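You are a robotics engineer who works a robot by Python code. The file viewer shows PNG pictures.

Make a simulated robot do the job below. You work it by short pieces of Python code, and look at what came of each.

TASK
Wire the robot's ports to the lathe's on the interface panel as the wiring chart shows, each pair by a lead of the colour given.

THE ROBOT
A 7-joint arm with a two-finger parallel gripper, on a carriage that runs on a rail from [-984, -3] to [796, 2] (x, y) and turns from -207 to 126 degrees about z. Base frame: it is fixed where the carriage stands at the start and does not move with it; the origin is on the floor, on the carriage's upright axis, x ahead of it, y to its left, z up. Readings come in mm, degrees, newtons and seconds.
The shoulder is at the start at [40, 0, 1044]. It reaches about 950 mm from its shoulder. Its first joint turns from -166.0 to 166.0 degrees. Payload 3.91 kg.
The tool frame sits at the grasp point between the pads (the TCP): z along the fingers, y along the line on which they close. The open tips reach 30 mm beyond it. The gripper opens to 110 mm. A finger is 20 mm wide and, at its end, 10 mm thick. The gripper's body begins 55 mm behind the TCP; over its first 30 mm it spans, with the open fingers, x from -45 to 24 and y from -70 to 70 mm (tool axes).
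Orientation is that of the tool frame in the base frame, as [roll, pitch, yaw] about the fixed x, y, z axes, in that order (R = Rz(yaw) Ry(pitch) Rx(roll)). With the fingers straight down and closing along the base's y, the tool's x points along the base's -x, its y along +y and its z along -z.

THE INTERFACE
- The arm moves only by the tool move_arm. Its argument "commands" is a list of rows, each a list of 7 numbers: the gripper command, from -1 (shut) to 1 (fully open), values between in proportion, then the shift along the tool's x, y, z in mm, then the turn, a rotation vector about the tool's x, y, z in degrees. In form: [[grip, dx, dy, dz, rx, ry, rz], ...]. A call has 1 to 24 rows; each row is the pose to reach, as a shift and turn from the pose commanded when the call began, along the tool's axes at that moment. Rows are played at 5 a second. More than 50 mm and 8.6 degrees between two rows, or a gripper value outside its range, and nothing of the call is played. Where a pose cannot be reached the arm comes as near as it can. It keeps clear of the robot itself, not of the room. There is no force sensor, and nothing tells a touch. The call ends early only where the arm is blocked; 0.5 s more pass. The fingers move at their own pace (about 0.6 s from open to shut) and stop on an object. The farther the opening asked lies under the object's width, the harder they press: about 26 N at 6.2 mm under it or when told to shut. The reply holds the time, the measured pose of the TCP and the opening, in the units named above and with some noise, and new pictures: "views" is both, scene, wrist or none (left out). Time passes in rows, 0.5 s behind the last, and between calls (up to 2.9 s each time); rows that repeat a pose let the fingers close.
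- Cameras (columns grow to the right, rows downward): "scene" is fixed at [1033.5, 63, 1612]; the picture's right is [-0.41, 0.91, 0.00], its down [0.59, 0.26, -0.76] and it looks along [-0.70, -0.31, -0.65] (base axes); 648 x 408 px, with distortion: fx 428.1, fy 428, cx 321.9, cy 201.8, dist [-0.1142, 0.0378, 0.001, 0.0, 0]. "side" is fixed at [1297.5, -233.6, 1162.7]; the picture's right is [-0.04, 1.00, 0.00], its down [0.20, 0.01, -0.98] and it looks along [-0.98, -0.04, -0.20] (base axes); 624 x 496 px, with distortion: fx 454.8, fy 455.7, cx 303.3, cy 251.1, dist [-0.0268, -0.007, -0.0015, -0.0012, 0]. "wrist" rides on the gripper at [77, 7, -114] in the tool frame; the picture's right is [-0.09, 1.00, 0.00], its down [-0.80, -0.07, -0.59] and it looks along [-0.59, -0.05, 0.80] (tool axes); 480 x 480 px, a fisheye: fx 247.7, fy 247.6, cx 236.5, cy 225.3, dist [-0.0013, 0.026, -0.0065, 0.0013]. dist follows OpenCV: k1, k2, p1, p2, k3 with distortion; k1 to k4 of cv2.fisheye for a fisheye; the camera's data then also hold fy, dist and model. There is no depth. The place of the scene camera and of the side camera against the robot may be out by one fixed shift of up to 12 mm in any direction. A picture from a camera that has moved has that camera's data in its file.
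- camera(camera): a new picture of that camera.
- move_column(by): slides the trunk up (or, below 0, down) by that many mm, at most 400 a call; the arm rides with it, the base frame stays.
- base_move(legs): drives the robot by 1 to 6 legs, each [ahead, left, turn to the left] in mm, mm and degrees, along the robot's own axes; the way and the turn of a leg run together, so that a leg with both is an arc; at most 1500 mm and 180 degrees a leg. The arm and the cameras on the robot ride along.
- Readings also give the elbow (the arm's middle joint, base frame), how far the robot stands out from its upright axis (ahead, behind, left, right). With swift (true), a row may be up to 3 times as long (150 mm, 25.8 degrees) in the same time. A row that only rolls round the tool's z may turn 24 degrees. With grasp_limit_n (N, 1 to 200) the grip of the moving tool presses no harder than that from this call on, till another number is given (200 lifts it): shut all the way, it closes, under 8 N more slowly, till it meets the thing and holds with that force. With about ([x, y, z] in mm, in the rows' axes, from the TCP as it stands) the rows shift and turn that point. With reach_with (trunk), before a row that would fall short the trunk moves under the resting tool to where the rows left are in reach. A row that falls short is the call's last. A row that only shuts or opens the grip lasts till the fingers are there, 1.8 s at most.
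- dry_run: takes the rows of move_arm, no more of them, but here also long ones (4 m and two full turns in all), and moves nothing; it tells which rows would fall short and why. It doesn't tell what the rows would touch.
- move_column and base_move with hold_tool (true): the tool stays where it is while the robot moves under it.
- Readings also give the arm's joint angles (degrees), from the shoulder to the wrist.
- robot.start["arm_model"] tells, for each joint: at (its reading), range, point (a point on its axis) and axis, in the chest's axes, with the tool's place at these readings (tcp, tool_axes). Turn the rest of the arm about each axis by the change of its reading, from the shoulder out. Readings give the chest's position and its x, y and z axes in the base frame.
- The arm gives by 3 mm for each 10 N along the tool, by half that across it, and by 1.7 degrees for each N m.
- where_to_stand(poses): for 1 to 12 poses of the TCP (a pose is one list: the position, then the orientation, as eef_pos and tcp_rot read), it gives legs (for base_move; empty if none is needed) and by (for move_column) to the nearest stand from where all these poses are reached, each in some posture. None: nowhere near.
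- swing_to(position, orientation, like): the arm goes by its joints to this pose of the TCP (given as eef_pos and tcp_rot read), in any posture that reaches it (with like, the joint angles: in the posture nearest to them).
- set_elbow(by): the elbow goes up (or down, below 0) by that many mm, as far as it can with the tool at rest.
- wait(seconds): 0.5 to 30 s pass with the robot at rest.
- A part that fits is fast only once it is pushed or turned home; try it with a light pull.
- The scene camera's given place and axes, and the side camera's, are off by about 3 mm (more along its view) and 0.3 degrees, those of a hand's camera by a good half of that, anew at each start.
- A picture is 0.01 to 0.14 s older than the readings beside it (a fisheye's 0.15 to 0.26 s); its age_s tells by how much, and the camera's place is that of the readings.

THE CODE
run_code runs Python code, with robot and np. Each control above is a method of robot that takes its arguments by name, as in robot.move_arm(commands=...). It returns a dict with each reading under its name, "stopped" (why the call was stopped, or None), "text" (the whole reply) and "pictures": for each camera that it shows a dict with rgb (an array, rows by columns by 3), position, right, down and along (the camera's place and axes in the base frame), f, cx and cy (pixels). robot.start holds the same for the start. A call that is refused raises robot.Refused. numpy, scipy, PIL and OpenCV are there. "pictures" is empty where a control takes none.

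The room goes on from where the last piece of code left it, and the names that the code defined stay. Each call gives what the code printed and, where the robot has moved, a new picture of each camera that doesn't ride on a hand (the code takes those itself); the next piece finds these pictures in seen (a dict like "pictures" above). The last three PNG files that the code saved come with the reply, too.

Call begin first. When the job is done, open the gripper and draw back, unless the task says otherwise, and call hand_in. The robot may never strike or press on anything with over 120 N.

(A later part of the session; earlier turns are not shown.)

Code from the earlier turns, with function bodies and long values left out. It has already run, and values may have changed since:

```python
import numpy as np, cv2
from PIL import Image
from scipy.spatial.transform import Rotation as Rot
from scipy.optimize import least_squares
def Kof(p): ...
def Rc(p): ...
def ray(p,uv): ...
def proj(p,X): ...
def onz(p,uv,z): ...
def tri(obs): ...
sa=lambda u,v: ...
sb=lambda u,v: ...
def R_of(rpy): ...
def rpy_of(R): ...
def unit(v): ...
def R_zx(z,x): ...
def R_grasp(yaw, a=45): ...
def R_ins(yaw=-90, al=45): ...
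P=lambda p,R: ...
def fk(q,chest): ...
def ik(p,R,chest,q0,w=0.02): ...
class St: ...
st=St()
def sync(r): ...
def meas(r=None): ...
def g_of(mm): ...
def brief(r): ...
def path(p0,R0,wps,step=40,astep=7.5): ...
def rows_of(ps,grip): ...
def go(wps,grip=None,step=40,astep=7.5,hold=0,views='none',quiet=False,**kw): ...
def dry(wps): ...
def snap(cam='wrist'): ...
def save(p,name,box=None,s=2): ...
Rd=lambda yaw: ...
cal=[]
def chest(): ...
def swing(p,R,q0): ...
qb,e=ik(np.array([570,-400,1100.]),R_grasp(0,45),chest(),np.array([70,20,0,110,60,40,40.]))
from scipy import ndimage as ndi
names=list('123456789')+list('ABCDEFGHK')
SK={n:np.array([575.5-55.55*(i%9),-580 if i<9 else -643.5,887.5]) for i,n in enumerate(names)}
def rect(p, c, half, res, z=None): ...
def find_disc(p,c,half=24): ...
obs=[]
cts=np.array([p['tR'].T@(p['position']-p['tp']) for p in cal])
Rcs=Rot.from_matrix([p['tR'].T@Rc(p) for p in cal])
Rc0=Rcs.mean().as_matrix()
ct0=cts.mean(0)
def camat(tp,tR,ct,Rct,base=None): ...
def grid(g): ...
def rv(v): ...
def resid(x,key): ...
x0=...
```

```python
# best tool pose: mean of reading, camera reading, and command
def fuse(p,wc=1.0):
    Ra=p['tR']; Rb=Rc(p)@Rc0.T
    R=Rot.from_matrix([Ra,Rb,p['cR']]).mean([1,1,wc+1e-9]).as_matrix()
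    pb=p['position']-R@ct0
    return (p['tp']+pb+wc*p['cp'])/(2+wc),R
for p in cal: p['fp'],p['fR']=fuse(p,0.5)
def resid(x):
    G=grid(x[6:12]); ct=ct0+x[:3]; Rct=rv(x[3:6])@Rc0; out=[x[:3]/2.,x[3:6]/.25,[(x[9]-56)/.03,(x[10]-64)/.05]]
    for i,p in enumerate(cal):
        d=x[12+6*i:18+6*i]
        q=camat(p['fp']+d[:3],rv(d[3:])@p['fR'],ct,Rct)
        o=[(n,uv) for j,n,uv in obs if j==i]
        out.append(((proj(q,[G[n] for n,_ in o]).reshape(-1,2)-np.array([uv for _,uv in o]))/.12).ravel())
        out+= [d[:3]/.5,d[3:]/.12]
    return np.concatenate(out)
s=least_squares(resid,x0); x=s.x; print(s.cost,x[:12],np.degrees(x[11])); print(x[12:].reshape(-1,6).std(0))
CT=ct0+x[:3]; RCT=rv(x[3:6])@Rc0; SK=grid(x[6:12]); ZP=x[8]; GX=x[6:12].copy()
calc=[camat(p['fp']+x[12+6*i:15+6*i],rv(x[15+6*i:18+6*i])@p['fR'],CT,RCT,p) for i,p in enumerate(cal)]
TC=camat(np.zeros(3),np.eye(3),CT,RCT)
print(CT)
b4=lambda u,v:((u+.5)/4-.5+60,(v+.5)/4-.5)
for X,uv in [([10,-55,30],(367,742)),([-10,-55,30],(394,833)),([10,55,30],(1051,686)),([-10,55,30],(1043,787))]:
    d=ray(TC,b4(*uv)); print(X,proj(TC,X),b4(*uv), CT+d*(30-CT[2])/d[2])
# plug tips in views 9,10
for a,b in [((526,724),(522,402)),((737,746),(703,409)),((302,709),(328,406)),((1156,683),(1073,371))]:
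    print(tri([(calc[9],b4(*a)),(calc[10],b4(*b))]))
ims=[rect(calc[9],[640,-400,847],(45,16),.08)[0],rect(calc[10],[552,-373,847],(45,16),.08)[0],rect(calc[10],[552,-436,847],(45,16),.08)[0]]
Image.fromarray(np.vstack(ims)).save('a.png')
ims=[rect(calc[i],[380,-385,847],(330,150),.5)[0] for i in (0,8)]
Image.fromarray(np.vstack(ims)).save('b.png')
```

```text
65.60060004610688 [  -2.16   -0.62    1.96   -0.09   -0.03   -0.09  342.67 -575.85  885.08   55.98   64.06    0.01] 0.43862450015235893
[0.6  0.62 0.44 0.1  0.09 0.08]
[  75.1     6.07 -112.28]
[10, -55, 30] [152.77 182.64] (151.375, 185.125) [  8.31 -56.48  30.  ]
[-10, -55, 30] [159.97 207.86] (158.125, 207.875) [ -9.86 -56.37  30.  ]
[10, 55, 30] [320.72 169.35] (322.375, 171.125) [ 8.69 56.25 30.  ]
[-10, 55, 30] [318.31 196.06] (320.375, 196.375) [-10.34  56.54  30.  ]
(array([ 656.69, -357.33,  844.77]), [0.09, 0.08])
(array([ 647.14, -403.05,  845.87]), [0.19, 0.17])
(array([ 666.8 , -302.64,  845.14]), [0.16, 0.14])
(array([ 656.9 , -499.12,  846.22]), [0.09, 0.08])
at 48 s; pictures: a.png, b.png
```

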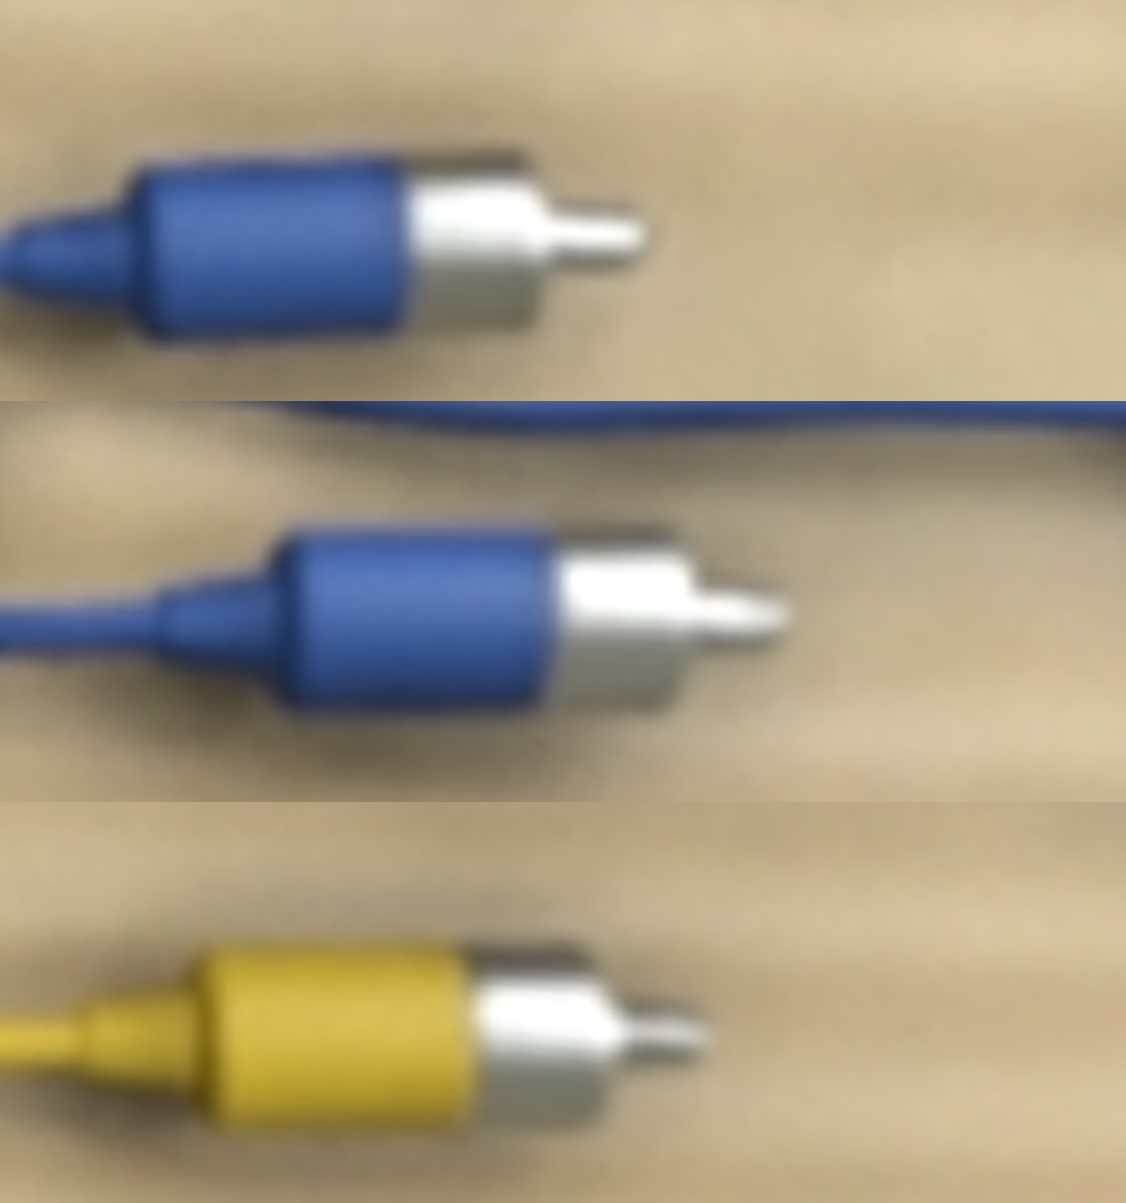

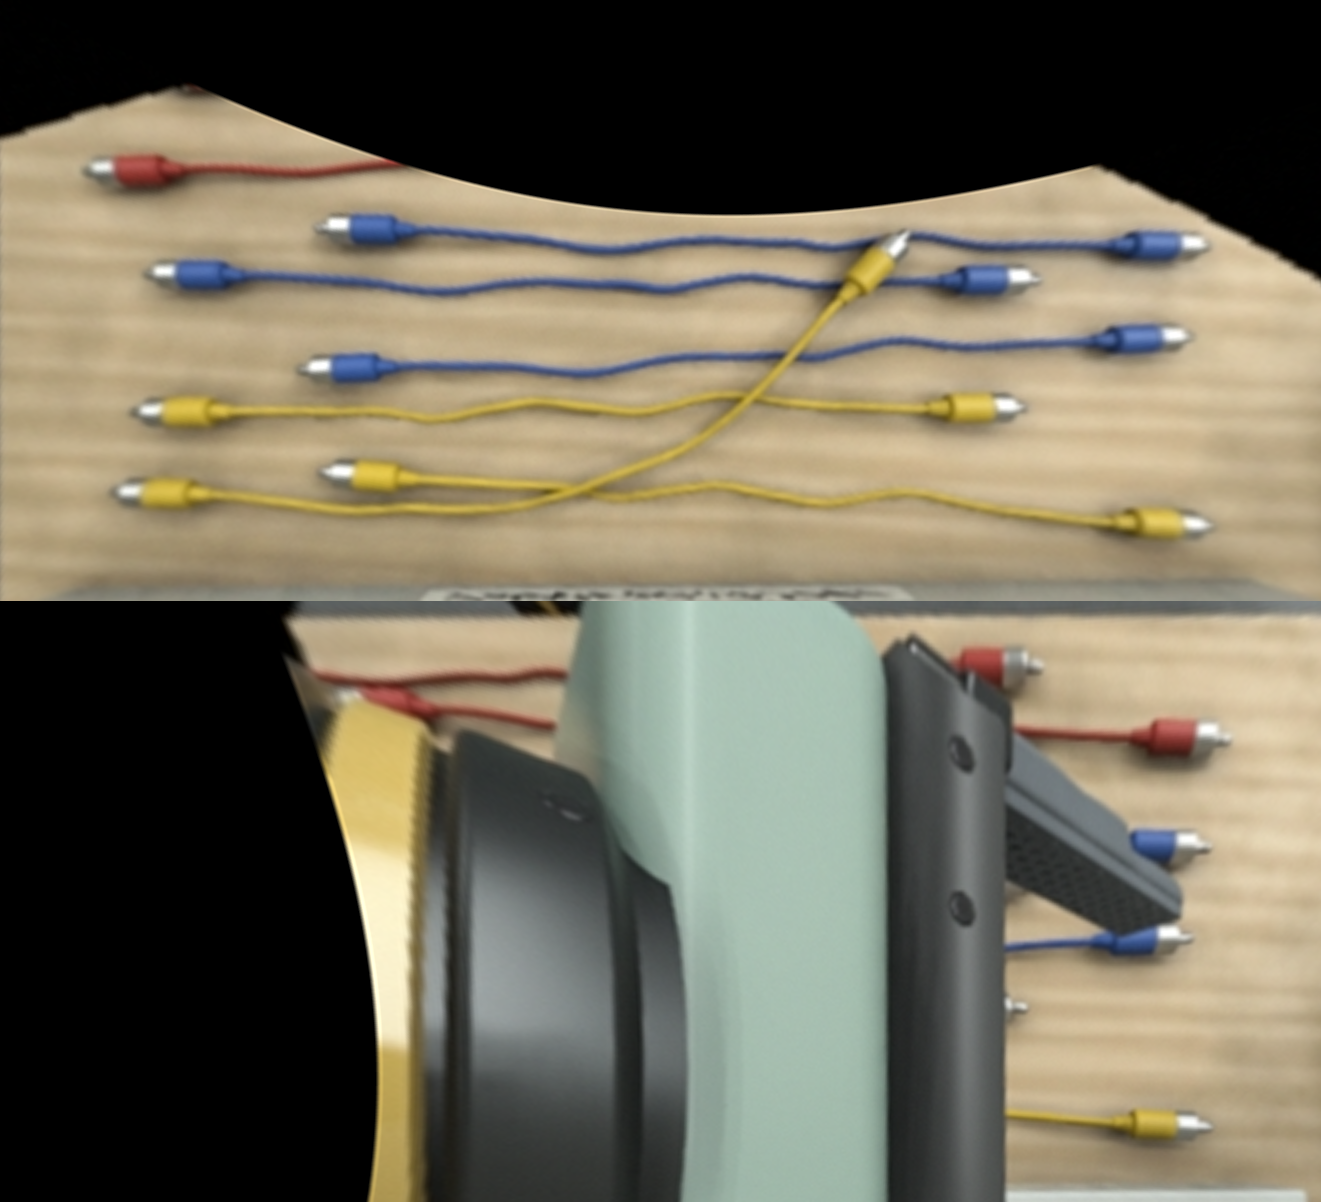

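```python
ZA=846.0; ZT=ZA-7.2
def tipT(a=45,L=35,clr=1.5):
    a=np.radians(a); up=np.array([np.sin(a),0,-np.cos(a)]); d=np.array([np.cos(a),0,np.sin(a)])
    return np.array([-10,0,30.])+up*(7.2-clr)+d*L,d
tt,dt=tipT(); print(tt,dt)
def pose_tip(tip,R,t=tt): return np.array(tip,float)-R@t,R
tests=[pose_tip([660,-300,ZA],R_grasp(0)),pose_tip([560,-266,ZA],R_grasp(0)),pose_tip([660,-500,ZA],R_grasp(0)),pose_tip([505,-350,ZA],R_grasp(47)),pose_tip([120,-266,ZA],R_grasp(180)),pose_tip([210,-300,ZA],R_grasp(180)),pose_tip([110,-480,ZA],R_grasp(180))]
for n in '159AEK':
    for yw in (-60,-90,-120): tests.append(pose_tip(SK[n],R_ins(yw)))
for cz in (800,880):
    print(cz)
    for p_,R_ in tests:
        q,e=ik(p_,R_,np.array([316.5,1,cz]),np.array([90,10,0,100,0,50,0.]),w=np.array([.002,.002,.1,.002,.002,.002,.002]))
        print(np.round(p_),np.round(q),round(e,1))
```

```text
[18.78  0.   50.72] [0.71 0.   0.71]
800
[ 611. -300.  869.] [ 70.  -6.   0. 129.  56.  54.  76.] 0.0
[ 511. -266.  869.] [ 88. -14.   0. 137.  51.  66.  67.] 0.0
[ 611. -500.  869.] [78. 21.  0. 95. 51. 63. 78.] 0.0
[ 471. -386.  869.] [88. 19.  0. 99. 30. 97. 39.] 0.0
[ 169. -266.  869.] [ 99. -13.  -0. 137. -53.  61. -71.] 0.0
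[ 259. -300.  869.] [ 81.  -8.   0. 132. -47.  73. -60.] 0.0
[ 159. -480.  869.] [ 96.  17.  -0. 101. -50.  66. -73.] 0.0
[ 555. -555.  934.] [ 74.   9.   0. 101.  21.  27. -29.] 0.0
[ 567. -552.  934.] [ 63.  11.   0.  99. -36.  34.  51.] 0.0
[ 578. -555.  934.] [ 56.  20.  -0.  86. -47.  60.  84.] 0.0
[ 331. -556.  934.] [103.   8.   0. 102.  45.  43. -70.] 0.0
[ 343. -553.  934.] [ 92.   4.  -0. 108.   3.  23.  -5.] 0.0
[ 354. -556.  934.] [ 81.   8.  -0. 103. -44.  40.  66.] 0.0
[ 107. -558.  934.] [127.  23.   0.  82.  47.  63. -84.] 0.0
[ 119. -555.  934.] [120.  13.   0.  96.  37.  36. -54.] 0.0
[ 130. -558.  934.] [110.  11.  -0.  99. -17.  27.  22.] 0.0
[ 556. -619.  934.] [ 76.  18.   0.  89.  22.  31. -30.] 0.0
[ 567. -616.  934.] [ 66.  19.  -0.  87. -30.  35.  43.] 0.0
[ 578. -619.  934.] [ 59.  29.  -0.  73. -45.  61.  77.] 0.0
[ 332. -620.  934.] [101.  18.   0.  90.  42.  44. -65.] 0.0
[ 343. -617.  934.] [92. 13.  0. 96.  3. 26. -4.] 0.0
[ 354. -620.  934.] [ 82.  17.  -0.  91. -41.  42.  62.] 0.0
[ 108. -622.  934.] [123.  32.   0.  68.  44.  64. -77.] 0.0
[ 119. -619.  934.] [117.  21.   0.  84.  32.  37. -46.] 0.0
[ 131. -622.  934.] [107.  20.  -0.  87. -18.  31.  25.] 0.0
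880
[ 611. -300.  869.] [ 70.   2.   0. 136.  67.  46.  59.] 0.0
[ 511. -266.  869.] [ 88.  -5.   0. 144.  58.  56.  51.] 0.0
[ 611. -500.  869.] [ 78.  27.   0. 101.  56.  57.  68.] 0.0
[ 471. -386.  869.] [ 88.  24.   0. 105.  30.  87.  33.] 0.0
[ 169. -266.  869.] [ 99.  -5.  -0. 144. -62.  53. -54.] 0.0
[ 259. -300.  869.] [ 81.   0.   0. 139. -52.  63. -47.] 0.0
[ 159. -480.  869.] [ 96.  23.  -0. 107. -55.  59. -63.] 0.0
[ 555. -555.  934.] [ 74.  13.   0. 109.  36.  16. -45.] 0.0
[ 567. -552.  934.] [ 63.  15.  -0. 107. -51.  25.  68.] 0.0
[ 578. -555.  934.] [ 56.  23.  -0.  95. -53.  53.  94.] 0.0
[ 331. -556.  934.] [103.  13.   0. 110.  57.  35. -85.] 0.0
[ 343. -553.  934.] [ 92.   8.   0. 116.   7.  11.  -9.] 0.0
[ 354. -556.  934.] [ 81.  12.  -0. 111. -57.  32.  82.] 0.0
[ 107. -558.  934.] [127.  26.   0.  90.  52.  56. -94.] 0.0
[ 119. -555.  934.] [120.  17.   0. 104.  51.  27. -70.] 0.0
[ 130. -558.  934.] [110.  15.  -0. 107. -29.  15.  35.] 0.0
[ 556. -619.  934.] [ 76.  22.   0.  97.  33.  20. -42.] 0.0
[ 567. -616.  934.] [ 66.  23.  -0.  96. -42.  25.  57.] 0.0
[ 578. -619.  934.] [ 59.  31.  -0.  82. -50.  54.  87.] 0.0
[ 332. -620.  934.] [101.  21.   0.  98.  52.  36. -78.] 0.0
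[ 343. -617.  934.] [ 92.  17.   0. 104.   5.  14.  -6.] 0.0
[ 354. -620.  934.] [ 82.  21.  -0.  99. -52.  34.  76.] 0.0
[ 108. -622.  934.] [123.  34.   0.  77.  49.  56. -87.] 0.0
[ 119. -619.  934.] [117.  25.   0.  92.  43.  28. -59.] 0.0
[ 131. -622.  934.] [107.  23.  -0.  95. -27.  20.  35.] 0.0
at 48 s; pictures: none, as the robot has not moved
```

```python
go([([260,-430,1030],R_grasp(180,30)),([355,-470,1060],R_grasp(90,0))])
r=robot.move_column(by=800-chest()[2],hold_tool=True); sync(r); print(r['text'])
r=robot.set_elbow(by=100); sync(r); print(r['text'])
```

```text
t 51.8 pos [354.0, -469.7, 1060.0] rot [-179.8, 0.1, 90.2] gap 110.1 q [75.5, 19.2, -17.5, 107.5, 6.9, 54.2, -6.4] chest [316.5, 0.5, 1097.2] stop None
t: 56.6
eef_pos: [354.5, -469.5, 1061.4]
tcp_rot: [-179.8, 0.1, 90.2]
finger_gap: 110.1
joint angles: [76.7, 13.6, -17.9, 66.4, 4.1, 100.5, -3.6]
elbow: [373.1, -122.8, 1161.6]
trunk travel left (down, up): [-246.0, 344.0]
robot x, y, heading: [317.1, 4.2, 0.0]
stands out: [690.0, 1511.0, 220.0, 515.0]
chest position: [316.4, 0.8, 801.6]
chest axes: [[1.0, -0.0015, 0.0], [0.0015, 1.0, -0.0001], [0.0, 0.0001, 1.0]]
t: 57.1
eef_pos: [354.5, -469.5, 1061.0]
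tcp_rot: [-179.8, 0.1, 90.2]
finger_gap: 110.1
joint angles: [76.7, 13.6, -17.9, 66.5, 4.1, 100.5, -3.6]
elbow: [375.3, -122.1, 1163.6]
out of reach, approached as far as the arm can: row 1
trunk travel left (down, up): [-246.0, 344.0]
robot x, y, heading: [317.1, 4.2, 0.0]
stands out: [690.0, 1511.0, 220.0, 515.0]
chest position: [316.4, 0.8, 801.7]
chest axes: [[1.0, -0.0015, 0.0], [0.0015, 1.0, 0.0], [0.0, 0.0, 1.0]]
at 57 s; pictures: scene, side
```

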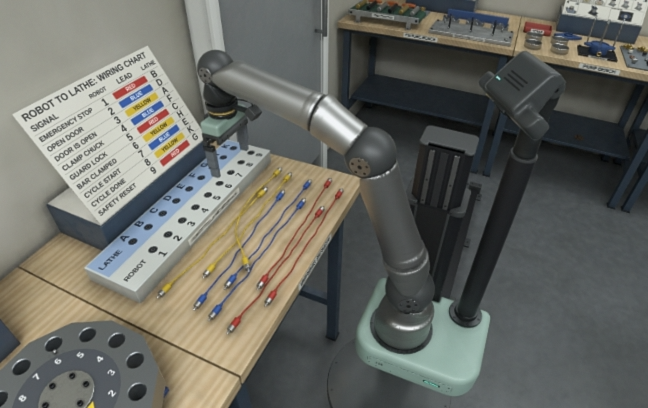

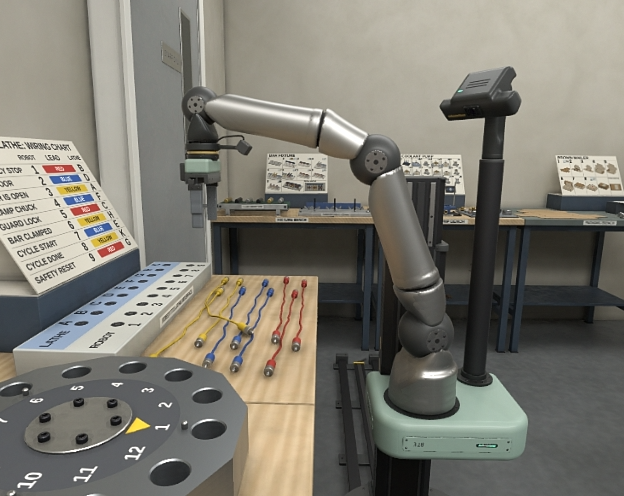

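```python
_snap=snap
def snap(wc=0.7):
    p=_snap('wrist'); p['fp'],p['fR']=fuse(p,wc)
    return camat(p['fp'],p['fR'],CT,RCT,p)
go([([330,-540,1150],R_ins(-90,55))],hold=2,grip=1)
p=snap()
a=np.array([605,-694,945.])+[-10,5,-3]; b=np.array([182,-695,944.])+[-10,5,-3]; c=np.array([189,-840,1206.])+[-10,5,-3]
U,V=np.meshgrid(np.linspace(-.05,1.05,1100),np.linspace(1.05,-.05,800))
X=a+U[...,None]*(b-a)+V[...,None]*(c-b)
uv=proj(p,X.reshape(-1,3)).reshape(U.shape+(2,)).astype(np.float32)
Image.fromarray(cv2.remap(p['rgb'],uv[...,0],uv[...,1],cv2.INTER_CUBIC)).save('a.png')
```

```text
t 59.4 pos [328.9, -539.8, 1148.5] rot [179.6, 54.9, 89.4] gap 110.1 q [74.2, -2.6, -18.8, 85.0, 2.8, 42.6, -4.0] chest [316.4, 0.8, 801.7] stop None
at 59 s; pictures: scene, side, a.png
```

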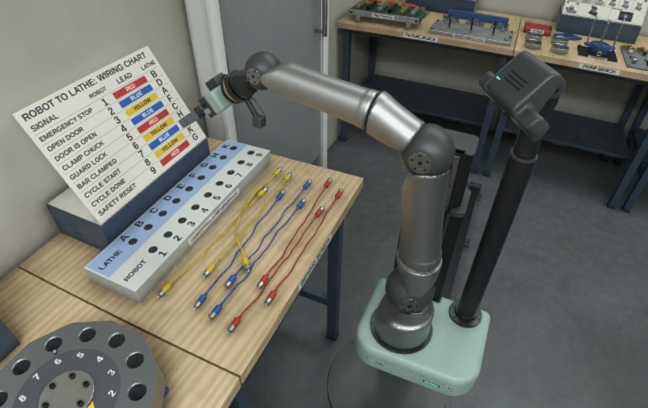

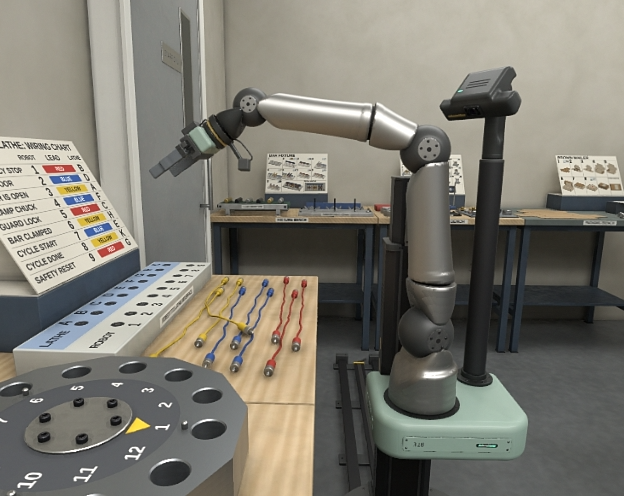

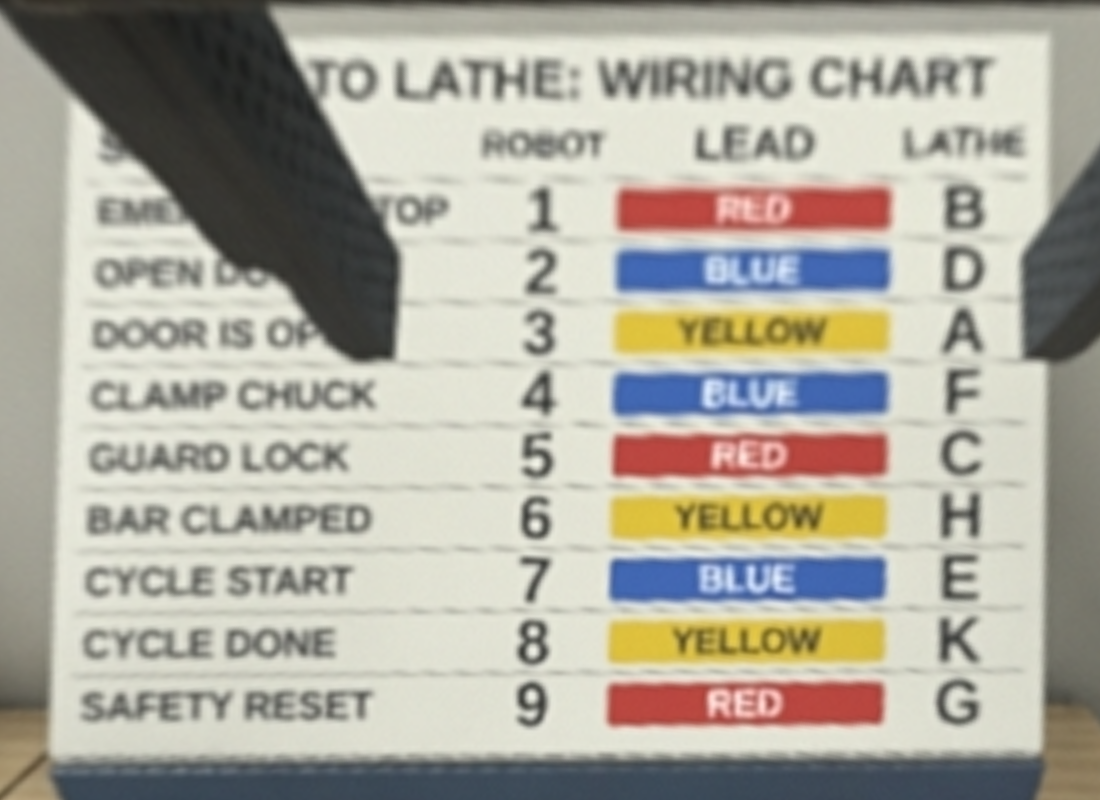

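```python
def colness(im,col):
    f=im.astype(float)+1; R,G,B=f[...,0],f[...,1],f[...,2]
    if col=='y': v=(1-B/np.maximum(R,G)-.40)/(.66-.40)*(G>.62*R)
    elif col=='r': v=((R-G)/(R+G)-.10)/(.42-.10)
    else: v=((B-R)/(B+R)+.02)/(.38+.02)
    return np.clip(v,0,1)
TH=np.linspace(0,2*np.pi,28,endpoint=False)
def ring(t,d,s,r):
    a=unit(np.cross(d,[.3,.2,.93] if abs(d@[.3,.2,.93])<.9 else [1,0,0])); b=np.cross(d,a)
    return t-d*s+r*(np.cos(TH)[:,None]*a+np.sin(TH)[:,None]*b)
PARTS={'pin':[(0,.6),(.6,1.5),(2,2),(9,2)],'sleeve':[(9,6.8),(9.4,7.1),(19.5,7.1)],'body':[(19.5,7.2),(40.5,7.2),(41.5,6.2)],'relief':[(41.5,4),(51.5,2.8)],'cable':[(51.5,2),(60,2)]}
def hulls(p,t,d):
    return {k:cv2.convexHull(proj(p,np.vstack([ring(t,d,s,r) for s,r in v])).astype(np.float32))[:,0] for k,v in PARTS.items()}
def render(p,t,d,box,S=6):
    H=hulls(p,t,d); W,Hh=box[2]-box[0],box[3]-box[1]
    m=np.zeros((Hh*S,W*S),np.uint8)
    def fill(h,v): cv2.fillConvexPoly(m,np.round(((h-[box[0],box[1]]+.5)*S-.5)*16).astype(np.int32),v,cv2.LINE_AA,4)
    front=(p['position']-(t-d*19.5))@d>0
    if not front: fill(H['body'],255); fill(H['relief'],255); fill(H['cable'],255)
    else: fill(H['cable'],255); fill(H['relief'],255); fill(H['body'],255); fill(H['sleeve'],0)
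    m=cv2.resize(m.astype(np.float32)/255,(W,Hh),interpolation=cv2.INTER_AREA)
    return cv2.GaussianBlur(m,(0,0),.7)
def dvec(yaw,pitch=0):
    y,q=np.radians(yaw),np.radians(pitch); return np.array([np.cos(y)*np.cos(q),np.sin(y)*np.cos(q),np.sin(q)])
def lsq_fd(f,x0,steps,iters=12):
    x=np.array(x0,float); steps=np.array(steps,float); r=f(x); lam=1e-3
    for it in range(iters):
        J=np.array([(f(x+np.eye(len(x))[i]*steps[i])-f(x-np.eye(len(x))[i]*steps[i]))/2 for i in range(len(x))]).T
        for k in range(5):
            A=J.T@J; dx=-np.linalg.solve(A+lam*np.diag(np.diag(A))+1e-9*np.eye(len(x)),J.T@r)*steps
            r2=f(x+dx)
            if r2@r2<r@r: x=x+dx; r=r2; lam/=3; break
            lam*=8
        else: break
        if np.abs(dx/steps).max()<.05: break
    return x,r
def fit_plug(ps,col,tip,yaw,z=None,free=False):
    if isinstance(ps,dict): ps=[ps]
    z=ZA if z is None else z
    g=np.array([tip[0],tip[1],z])-dvec(yaw)*30
    x=np.array([g[0],g[1],yaw]+([z,0] if free else []),float)
    def td(x):
        d=dvec(x[2],x[4] if free else 0); return np.array([x[0],x[1],x[3] if free else z])+d*30,d
    for blur in (3,1.2,0):
        data=[]
        for p in ps:
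            t,d=td(x); H=hulls(p,t,d); a=np.vstack([H['body'],H['relief'],H['sleeve']]); mg=5+int(blur*3)
            box=[max(0,int(a[:,0].min())-mg),max(0,int(a[:,1].min())-mg),min(480,int(a[:,0].max())+mg),min(480,int(a[:,1].max())+mg)]
            c=colness(p['rgb'][box[1]:box[3],box[0]:box[2]],col).astype(np.float32)
            data.append((p,box,cv2.GaussianBlur(c,(0,0),blur) if blur else c))
        def f(x):
            t,d=td(x); o=[]
            for p,box,c in data:
                m=render(p,t,d,box); o.append(((cv2.GaussianBlur(m,(0,0),blur) if blur else m)-c).ravel())
            if free: o.append([x[4]/10,(x[3]-z)/10])
            return np.concatenate(o)
        x,r=lsq_fd(f,x,[.3,.3,1]+([.5,1.5] if free else []))
    t,d=td(x); return t,x[2],d,float(r@r)
def overlay(p,t,d,mg=22,S=8,extra=None,size=None):
    H=hulls(p,t,d); a=np.vstack(list(H.values())); c=(a.min(0)+a.max(0))/2
    h=size or int(np.ptp(a,axis=0).max()/2+mg)
    M=np.array([[S,0,(h-c[0])*S],[0,S,(h-c[1])*S]],float)
    im=cv2.warpAffine(p['rgb'],M,(2*h*S,2*h*S),flags=cv2.INTER_CUBIC)
    T=lambda uv:np.round((np.array(uv).reshape(-1,2)-c+h)*S).astype(np.int32)
    for k in ('pin','sleeve','body'): cv2.polylines(im,[T(H[k])],True,(0,255,0),1,cv2.LINE_AA)
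    for e in extra or []: cv2.polylines(im,[T(proj(p,e))],True,(255,0,255),1,cv2.LINE_AA)
    return im
def tile(ims,name,n=3):
    h=max(i.shape[0] for i in ims); w=max(i.shape[1] for i in ims); n=min(n,len(ims))
    out=np.zeros((h*((len(ims)+n-1)//n),w*n,3),np.uint8)
    for k,i in enumerate(ims): out[(k//n)*h:(k//n)*h+i.shape[0],(k%n)*w:(k%n)*w+i.shape[1]]=i
    Image.fromarray(out).save(name)
import time
ims=[];t0=time.time()
for ps,col,tip in [([calc[9],calc[10]],'b',(657,-357)),([calc[9],calc[10]],'b',(647,-403)),([calc[10]],'y',(564,-437))]:
    for fr in (False,True):
        t,yw,d,e=fit_plug(ps,col,tip,0,free=fr); print(t,yw,d,e)
    t,yw,d,e=fit_plug(ps,col,tip,0)
    ims+=[overlay(p,t,d,10,6) for p in ps]
print(time.time()-t0)
tile(ims,'a.png')
```

```text
[ 655.34 -356.88  846.  ] -0.16512423585362418 [ 1. -0.  0.] 63.915367126464844
[ 656.51 -358.14  850.47] -5.358554346276302 [ 0.94 -0.09  0.33] 40.34837857237853
[ 646.27 -402.36  846.  ] 3.1228637788305535 [1.   0.05 0.  ] 60.38163757324219
[ 647.32 -402.25  849.95] 3.3245549603732583 [0.95 0.06 0.29] 40.72490789166775
[ 562.43 -438.5   846.  ] 1.1003249012201164 [1.   0.02 0.  ] 15.674850463867188
[ 563.32 -438.35  846.52] 2.507408523380327 [0.99 0.04 0.14] 10.785543770974414
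5.061246633529663
at 59 s; pictures: a.png
```

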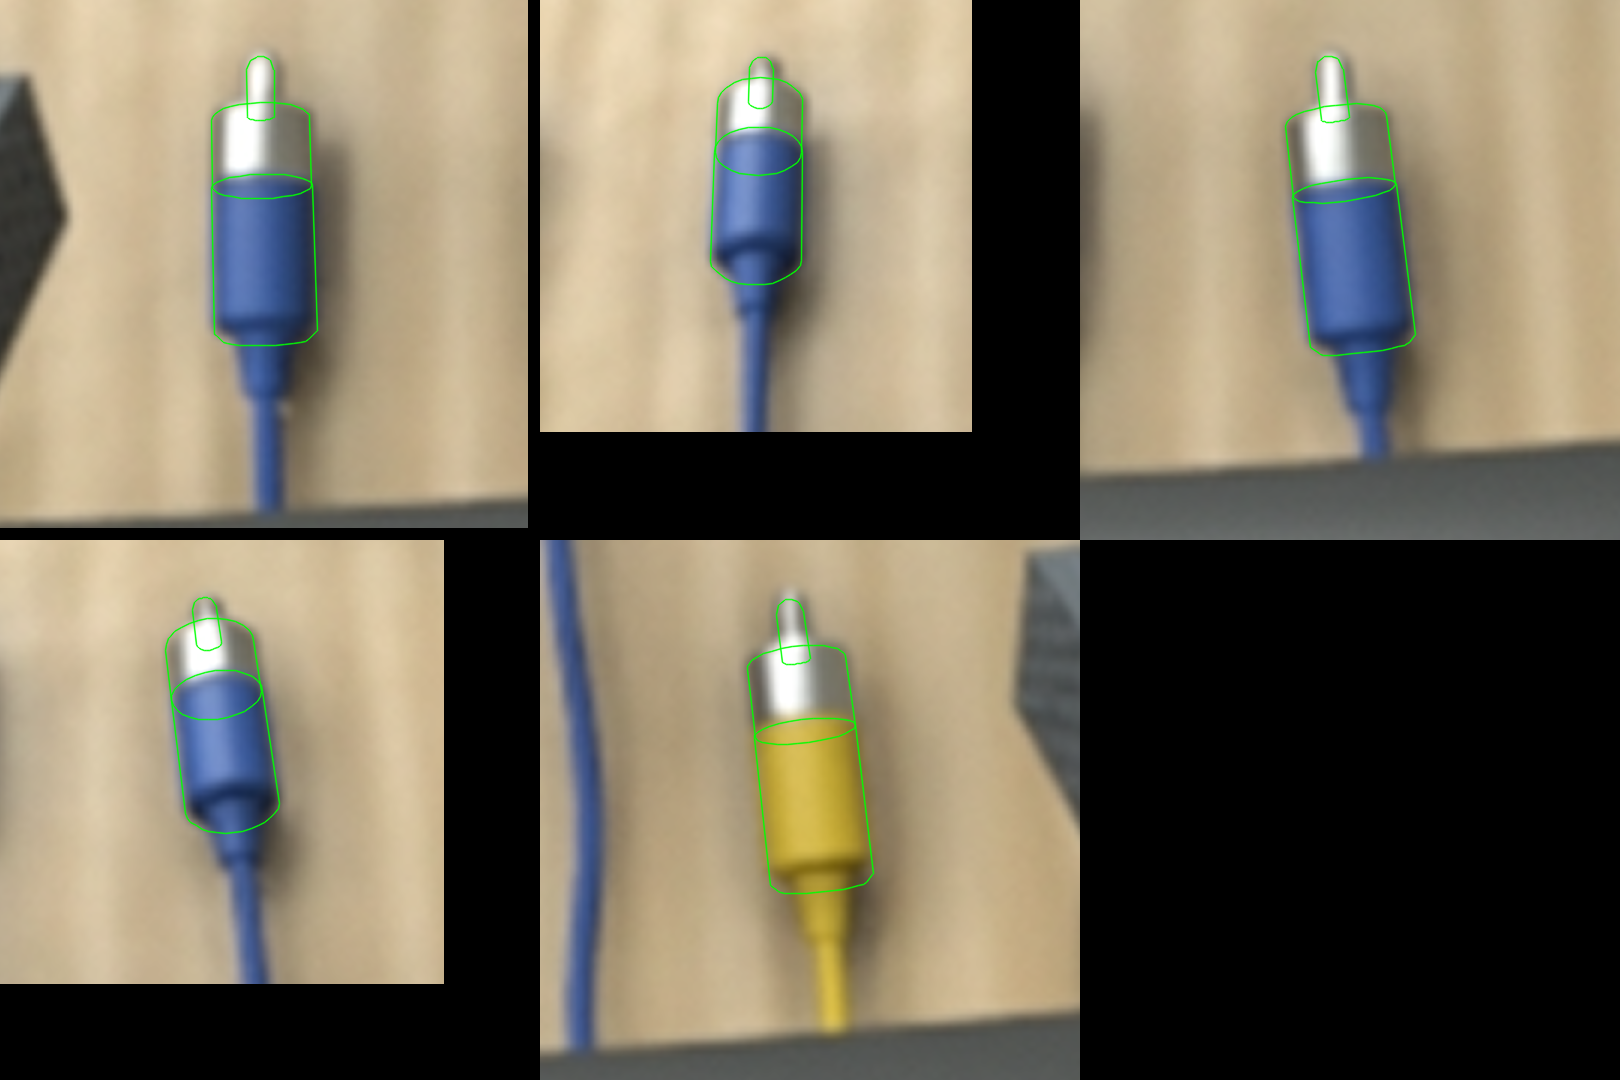

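```python
PARTS={'pin':[(0,.6),(.6,1.5),(2,2),(9.3,2)],'sleeve':[(9.3,6.7),(9.8,7.0),(20,7.0)],'body':[(20,7.1),(39.2,7.1),(40.8,5.6)],'relief':[(40.8,3.8),(51,2.7)],'cable':[(51,2),(58,2)]}
OPEN=g_of(30)
def hover(tip,yaw,a=45,h=45,back=0):
    R=R_grasp(yaw,a); t,_=tipT(a)
    return np.array([tip[0],tip[1],ZA+h])-dvec(yaw)*back-R@t,R
def top(p,name='b.png',c=(380,-450),half=(340,230),res=.5,z=None):
    im=rect(p,[c[0],c[1],ZA if z is None else z],half,res)[0].copy()
    for x in range(int(np.ceil((c[0]-half[0])/50)*50),int(c[0]+half[0]),50):
        u=int((x-c[0]+half[0])/res); cv2.line(im,(u,0),(u,10),(255,0,255),1); cv2.putText(im,str(x),(u-14,24),0,.45,(255,0,255),1,cv2.LINE_AA)
    for y in range(int(np.ceil((c[1]-half[1])/50)*50),int(c[1]+half[1]),50):
        v=int((c[1]+half[1]-y)/res); cv2.line(im,(0,v),(10,v),(255,0,255),1); cv2.putText(im,str(y),(12,v+4),0,.45,(255,0,255),1,cv2.LINE_AA)
    if name: Image.fromarray(im).save(name)
    return im
go([([380,-450,1050],R_grasp(90,0)),hover((505,-350),47,h=60,back=45)],hold=2,grip=g_of(60))
p1=snap()
go([hover((505,-350),47,h=35,back=5)],hold=2)
p2=snap()
t,yw,d,e=fit_plug([p1,p2],'y',(505,-350),47,z=850,free=True); print(t,yw,d,e)
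t2,yw2,d2,e=fit_plug([p1,p2],'y',(505,-350),47,z=850); print(t2,yw2,d2,e)
tile([overlay(p1,t,d),overlay(p2,t,d),overlay(p1,t2,d2),overlay(p2,t2,d2)],'a.png',2)
save(p2,'b.png')
```

```text
t 63.4 pos [442.1, -418.9, 927.9] rot [-180.0, -45.2, 46.8] gap 60.2 q [77.2, 21.9, -19.3, 86.2, 33.7, 110.4, 36.7] chest [315.9, 0.3, 800.6] stop None
t 64.3 pos [469.7, -389.7, 903.3] rot [179.9, -45.1, 46.9] gap 60.2 q [73.6, 18.2, -18.4, 95.3, 33.9, 103.6, 37.2] chest [315.9, 0.3, 800.7] stop None
[ 502.88 -350.6   856.24] 44.477994092287624 [0.7  0.69 0.17] 50.71744415310805
[ 502.98 -350.02  850.  ] 45.02265261659686 [0.71 0.71 0.  ] 52.6387825012207
at 64 s; pictures: scene, side, a.png, b.png
```

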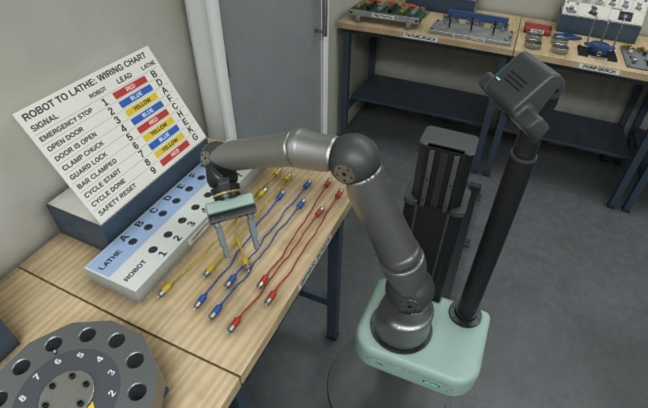

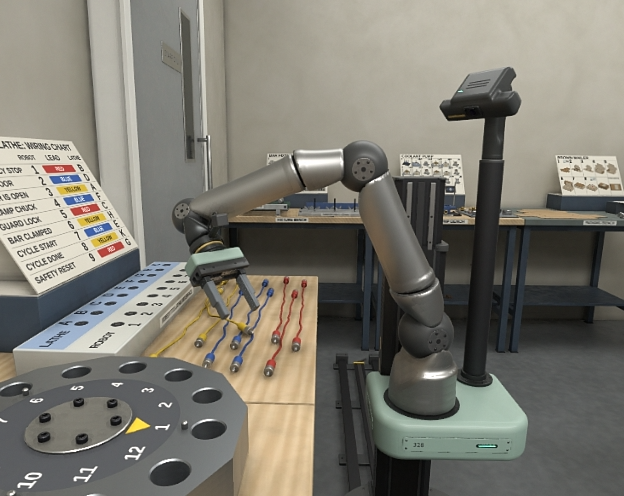

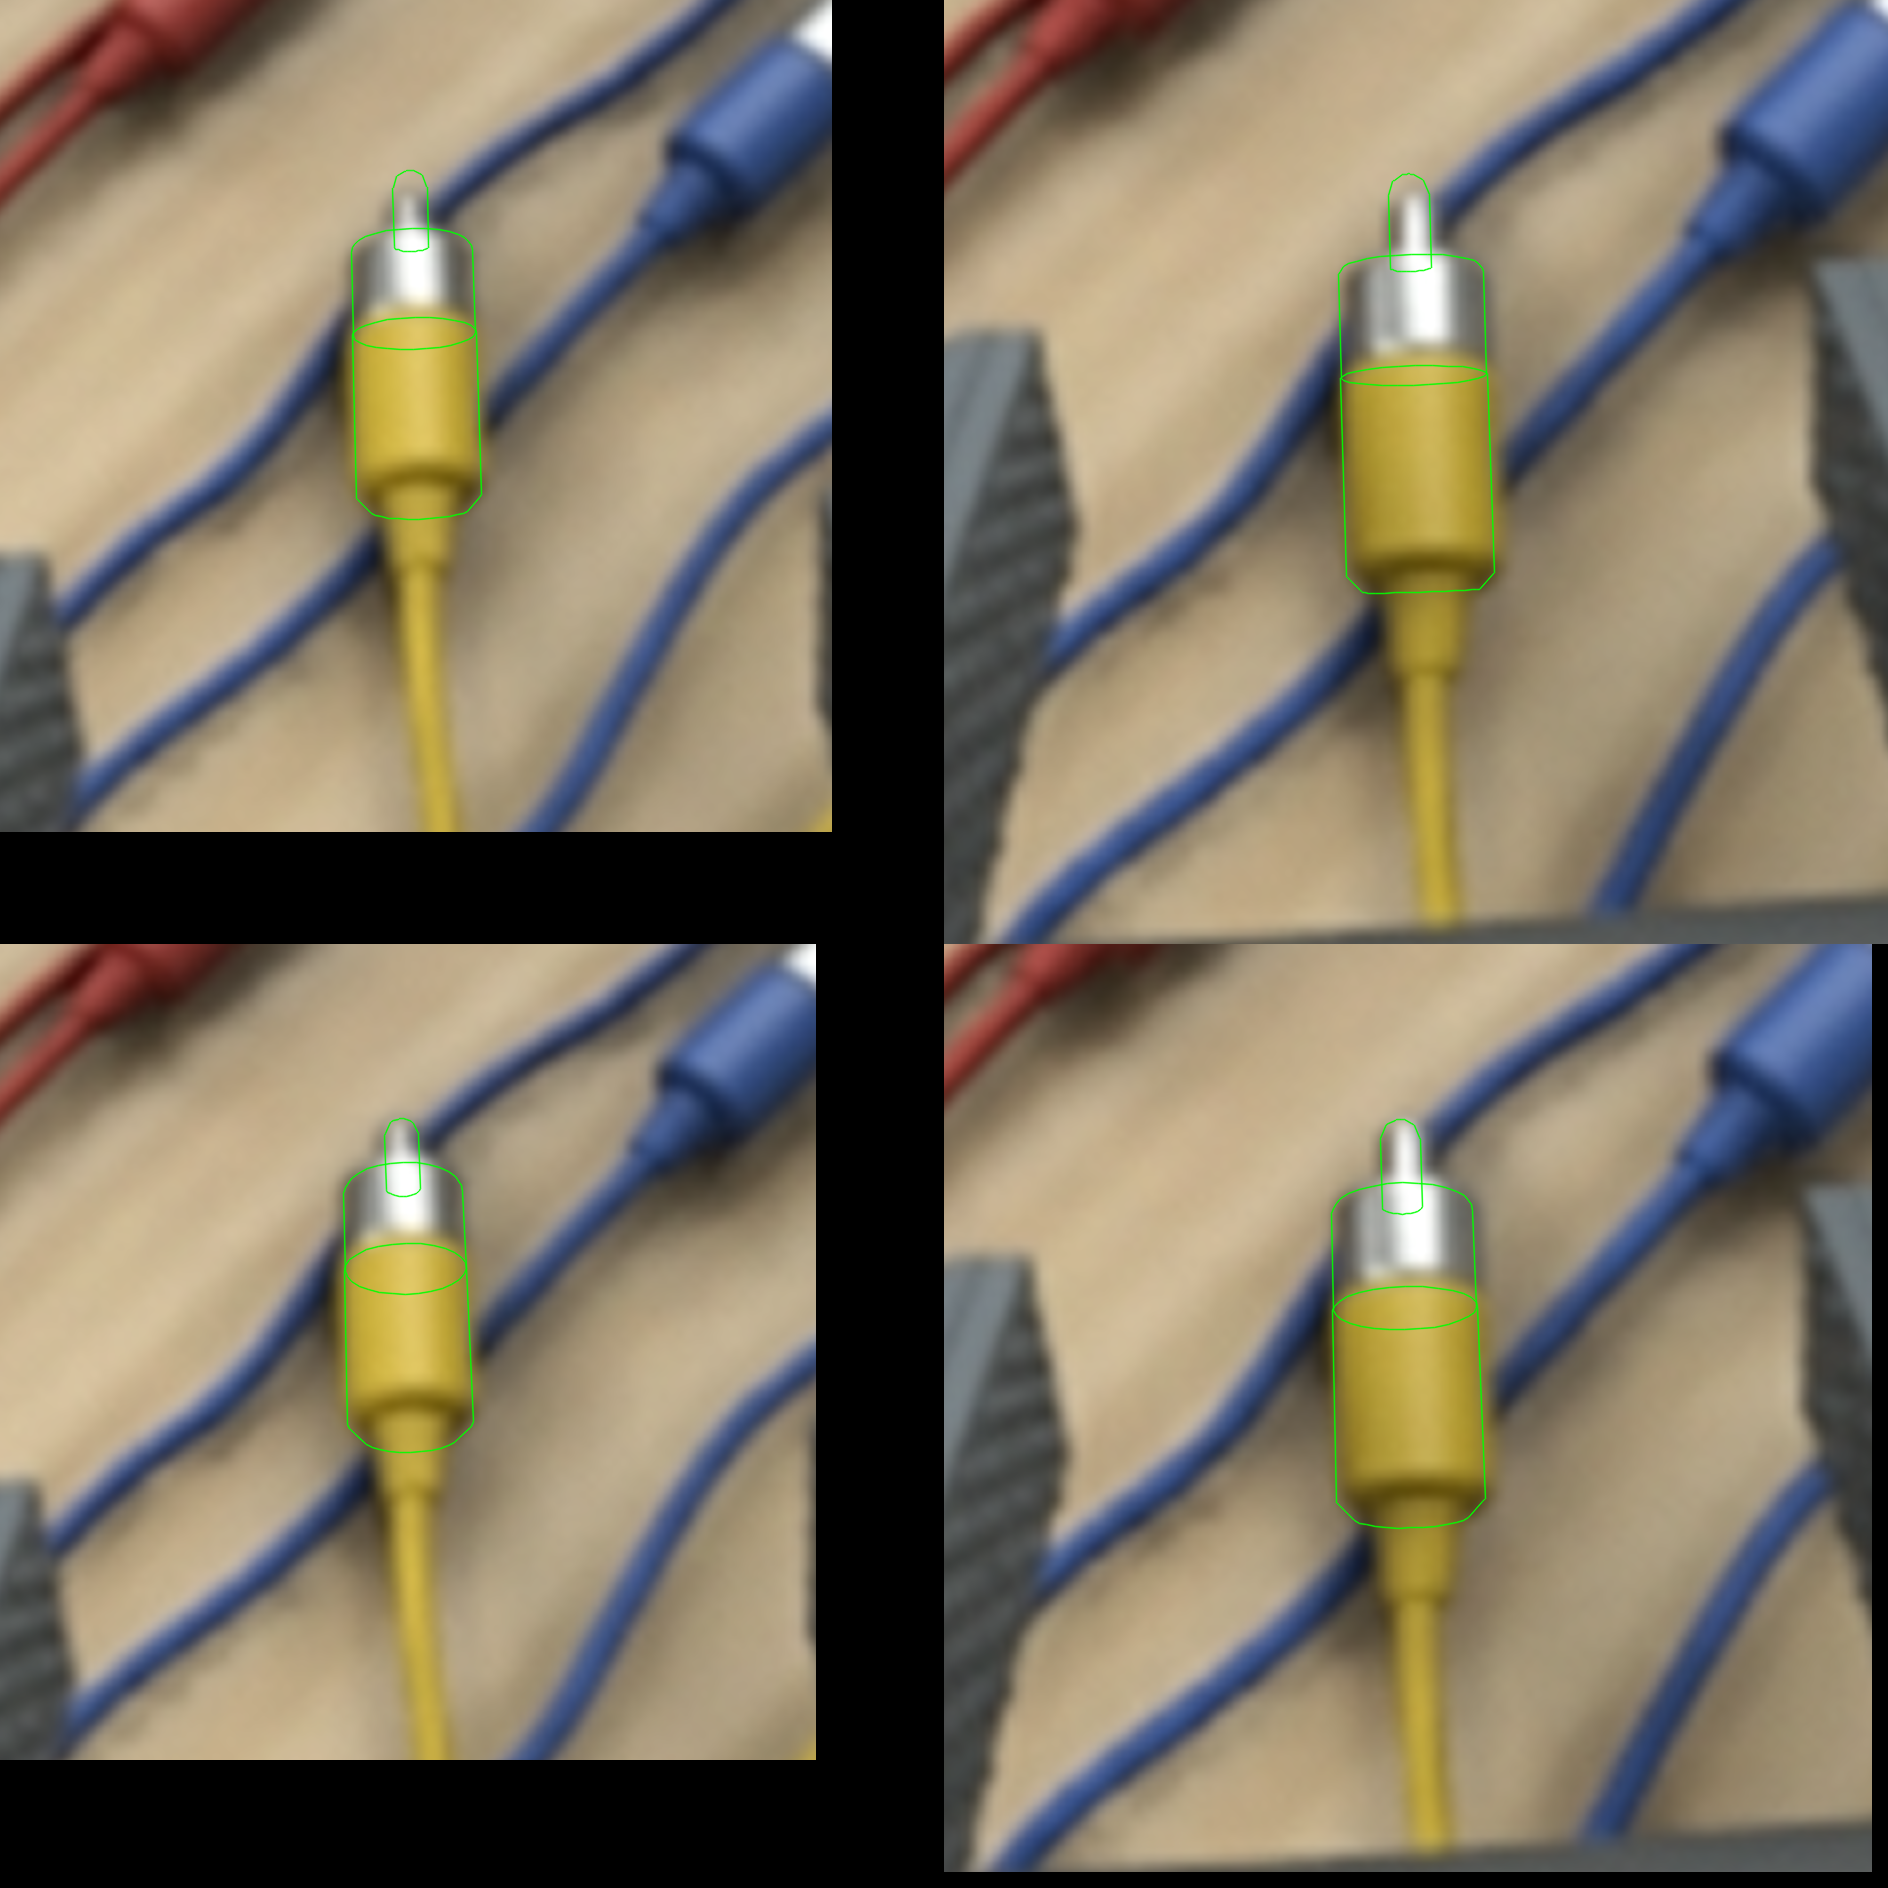

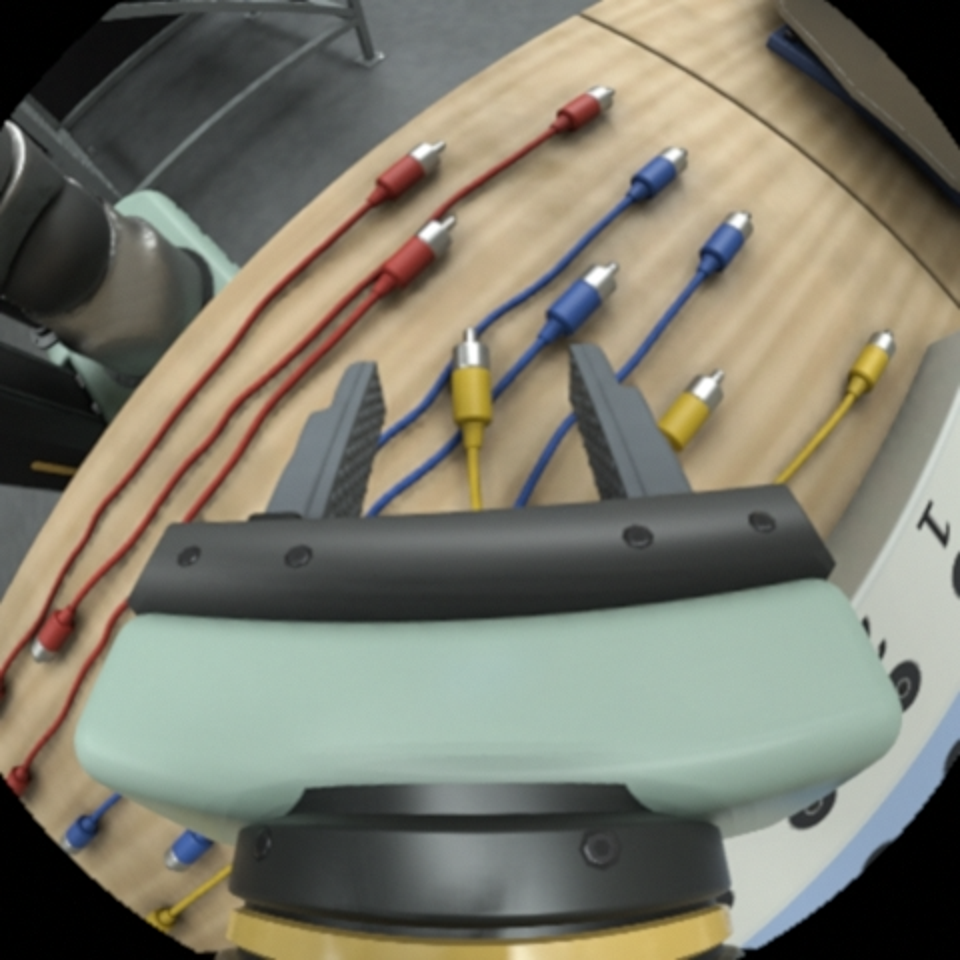

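```python
def gripto(g,n=1,**kw):
    st.grip=g; r=robot.move_arm(commands=[[g,0,0,0,0,0,0]]*n,views='none',**kw); st.last=r
    if r['stopped']: print(r['text'])
    return r
def toolcam(p): return camat(np.zeros(3),np.eye(3),CT,RCT,p)
def tipshot(p,t,d,size=45,extra=None): return overlay(p,t,d,S=7,size=size,extra=extra)
tt,dt=tipT(45,34.5,1.7)
R=R_grasp(45.0); tip=t2+d2*.4
go([(tip+[0,0,25]-R@tt,R)],grip=g_of(27),hold=2)
go([(tip-R@tt,R)],step=8,hold=2)
pa=snap()
r=gripto(-1,2); brief(r)
pb=snap()
go([(st.p+[0,0,25],R)],step=10,hold=2)
pc=snap()
tile([tipshot(toolcam(p),tt,dt) for p in (pa,pb,pc)],'a.png')
```

```text
t 65.1 pos [470.6, -384.5, 897.3] rot [180.0, -45.3, 44.9] gap 27.2 q [73.4, 17.1, -18.7, 97.8, 34.5, 101.6, 38.0] chest [315.9, 0.3, 800.6] stop None
t 66.4 pos [470.4, -383.8, 872.8] rot [180.0, -45.3, 44.9] gap 27.2 q [73.4, 18.4, -18.8, 100.2, 34.6, 98.7, 35.8] chest [315.9, 0.3, 800.7] stop None
t 67.3 pos [471.3, -384.8, 871.5] rot [180.0, -45.3, 44.9] gap 13.8 q [73.4, 18.6, -18.8, 100.0, 34.6, 98.7, 35.8] chest [315.9, 0.3, 800.6] stop None
t 68.4 pos [470.5, -384.6, 898.1] rot [180.0, -45.3, 44.9] gap 13.8 q [73.2, 17.2, -19.0, 97.7, 34.6, 101.7, 37.9] chest [315.9, 0.3, 800.6] stop None
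at 69 s; pictures: scene, side, a.png
```

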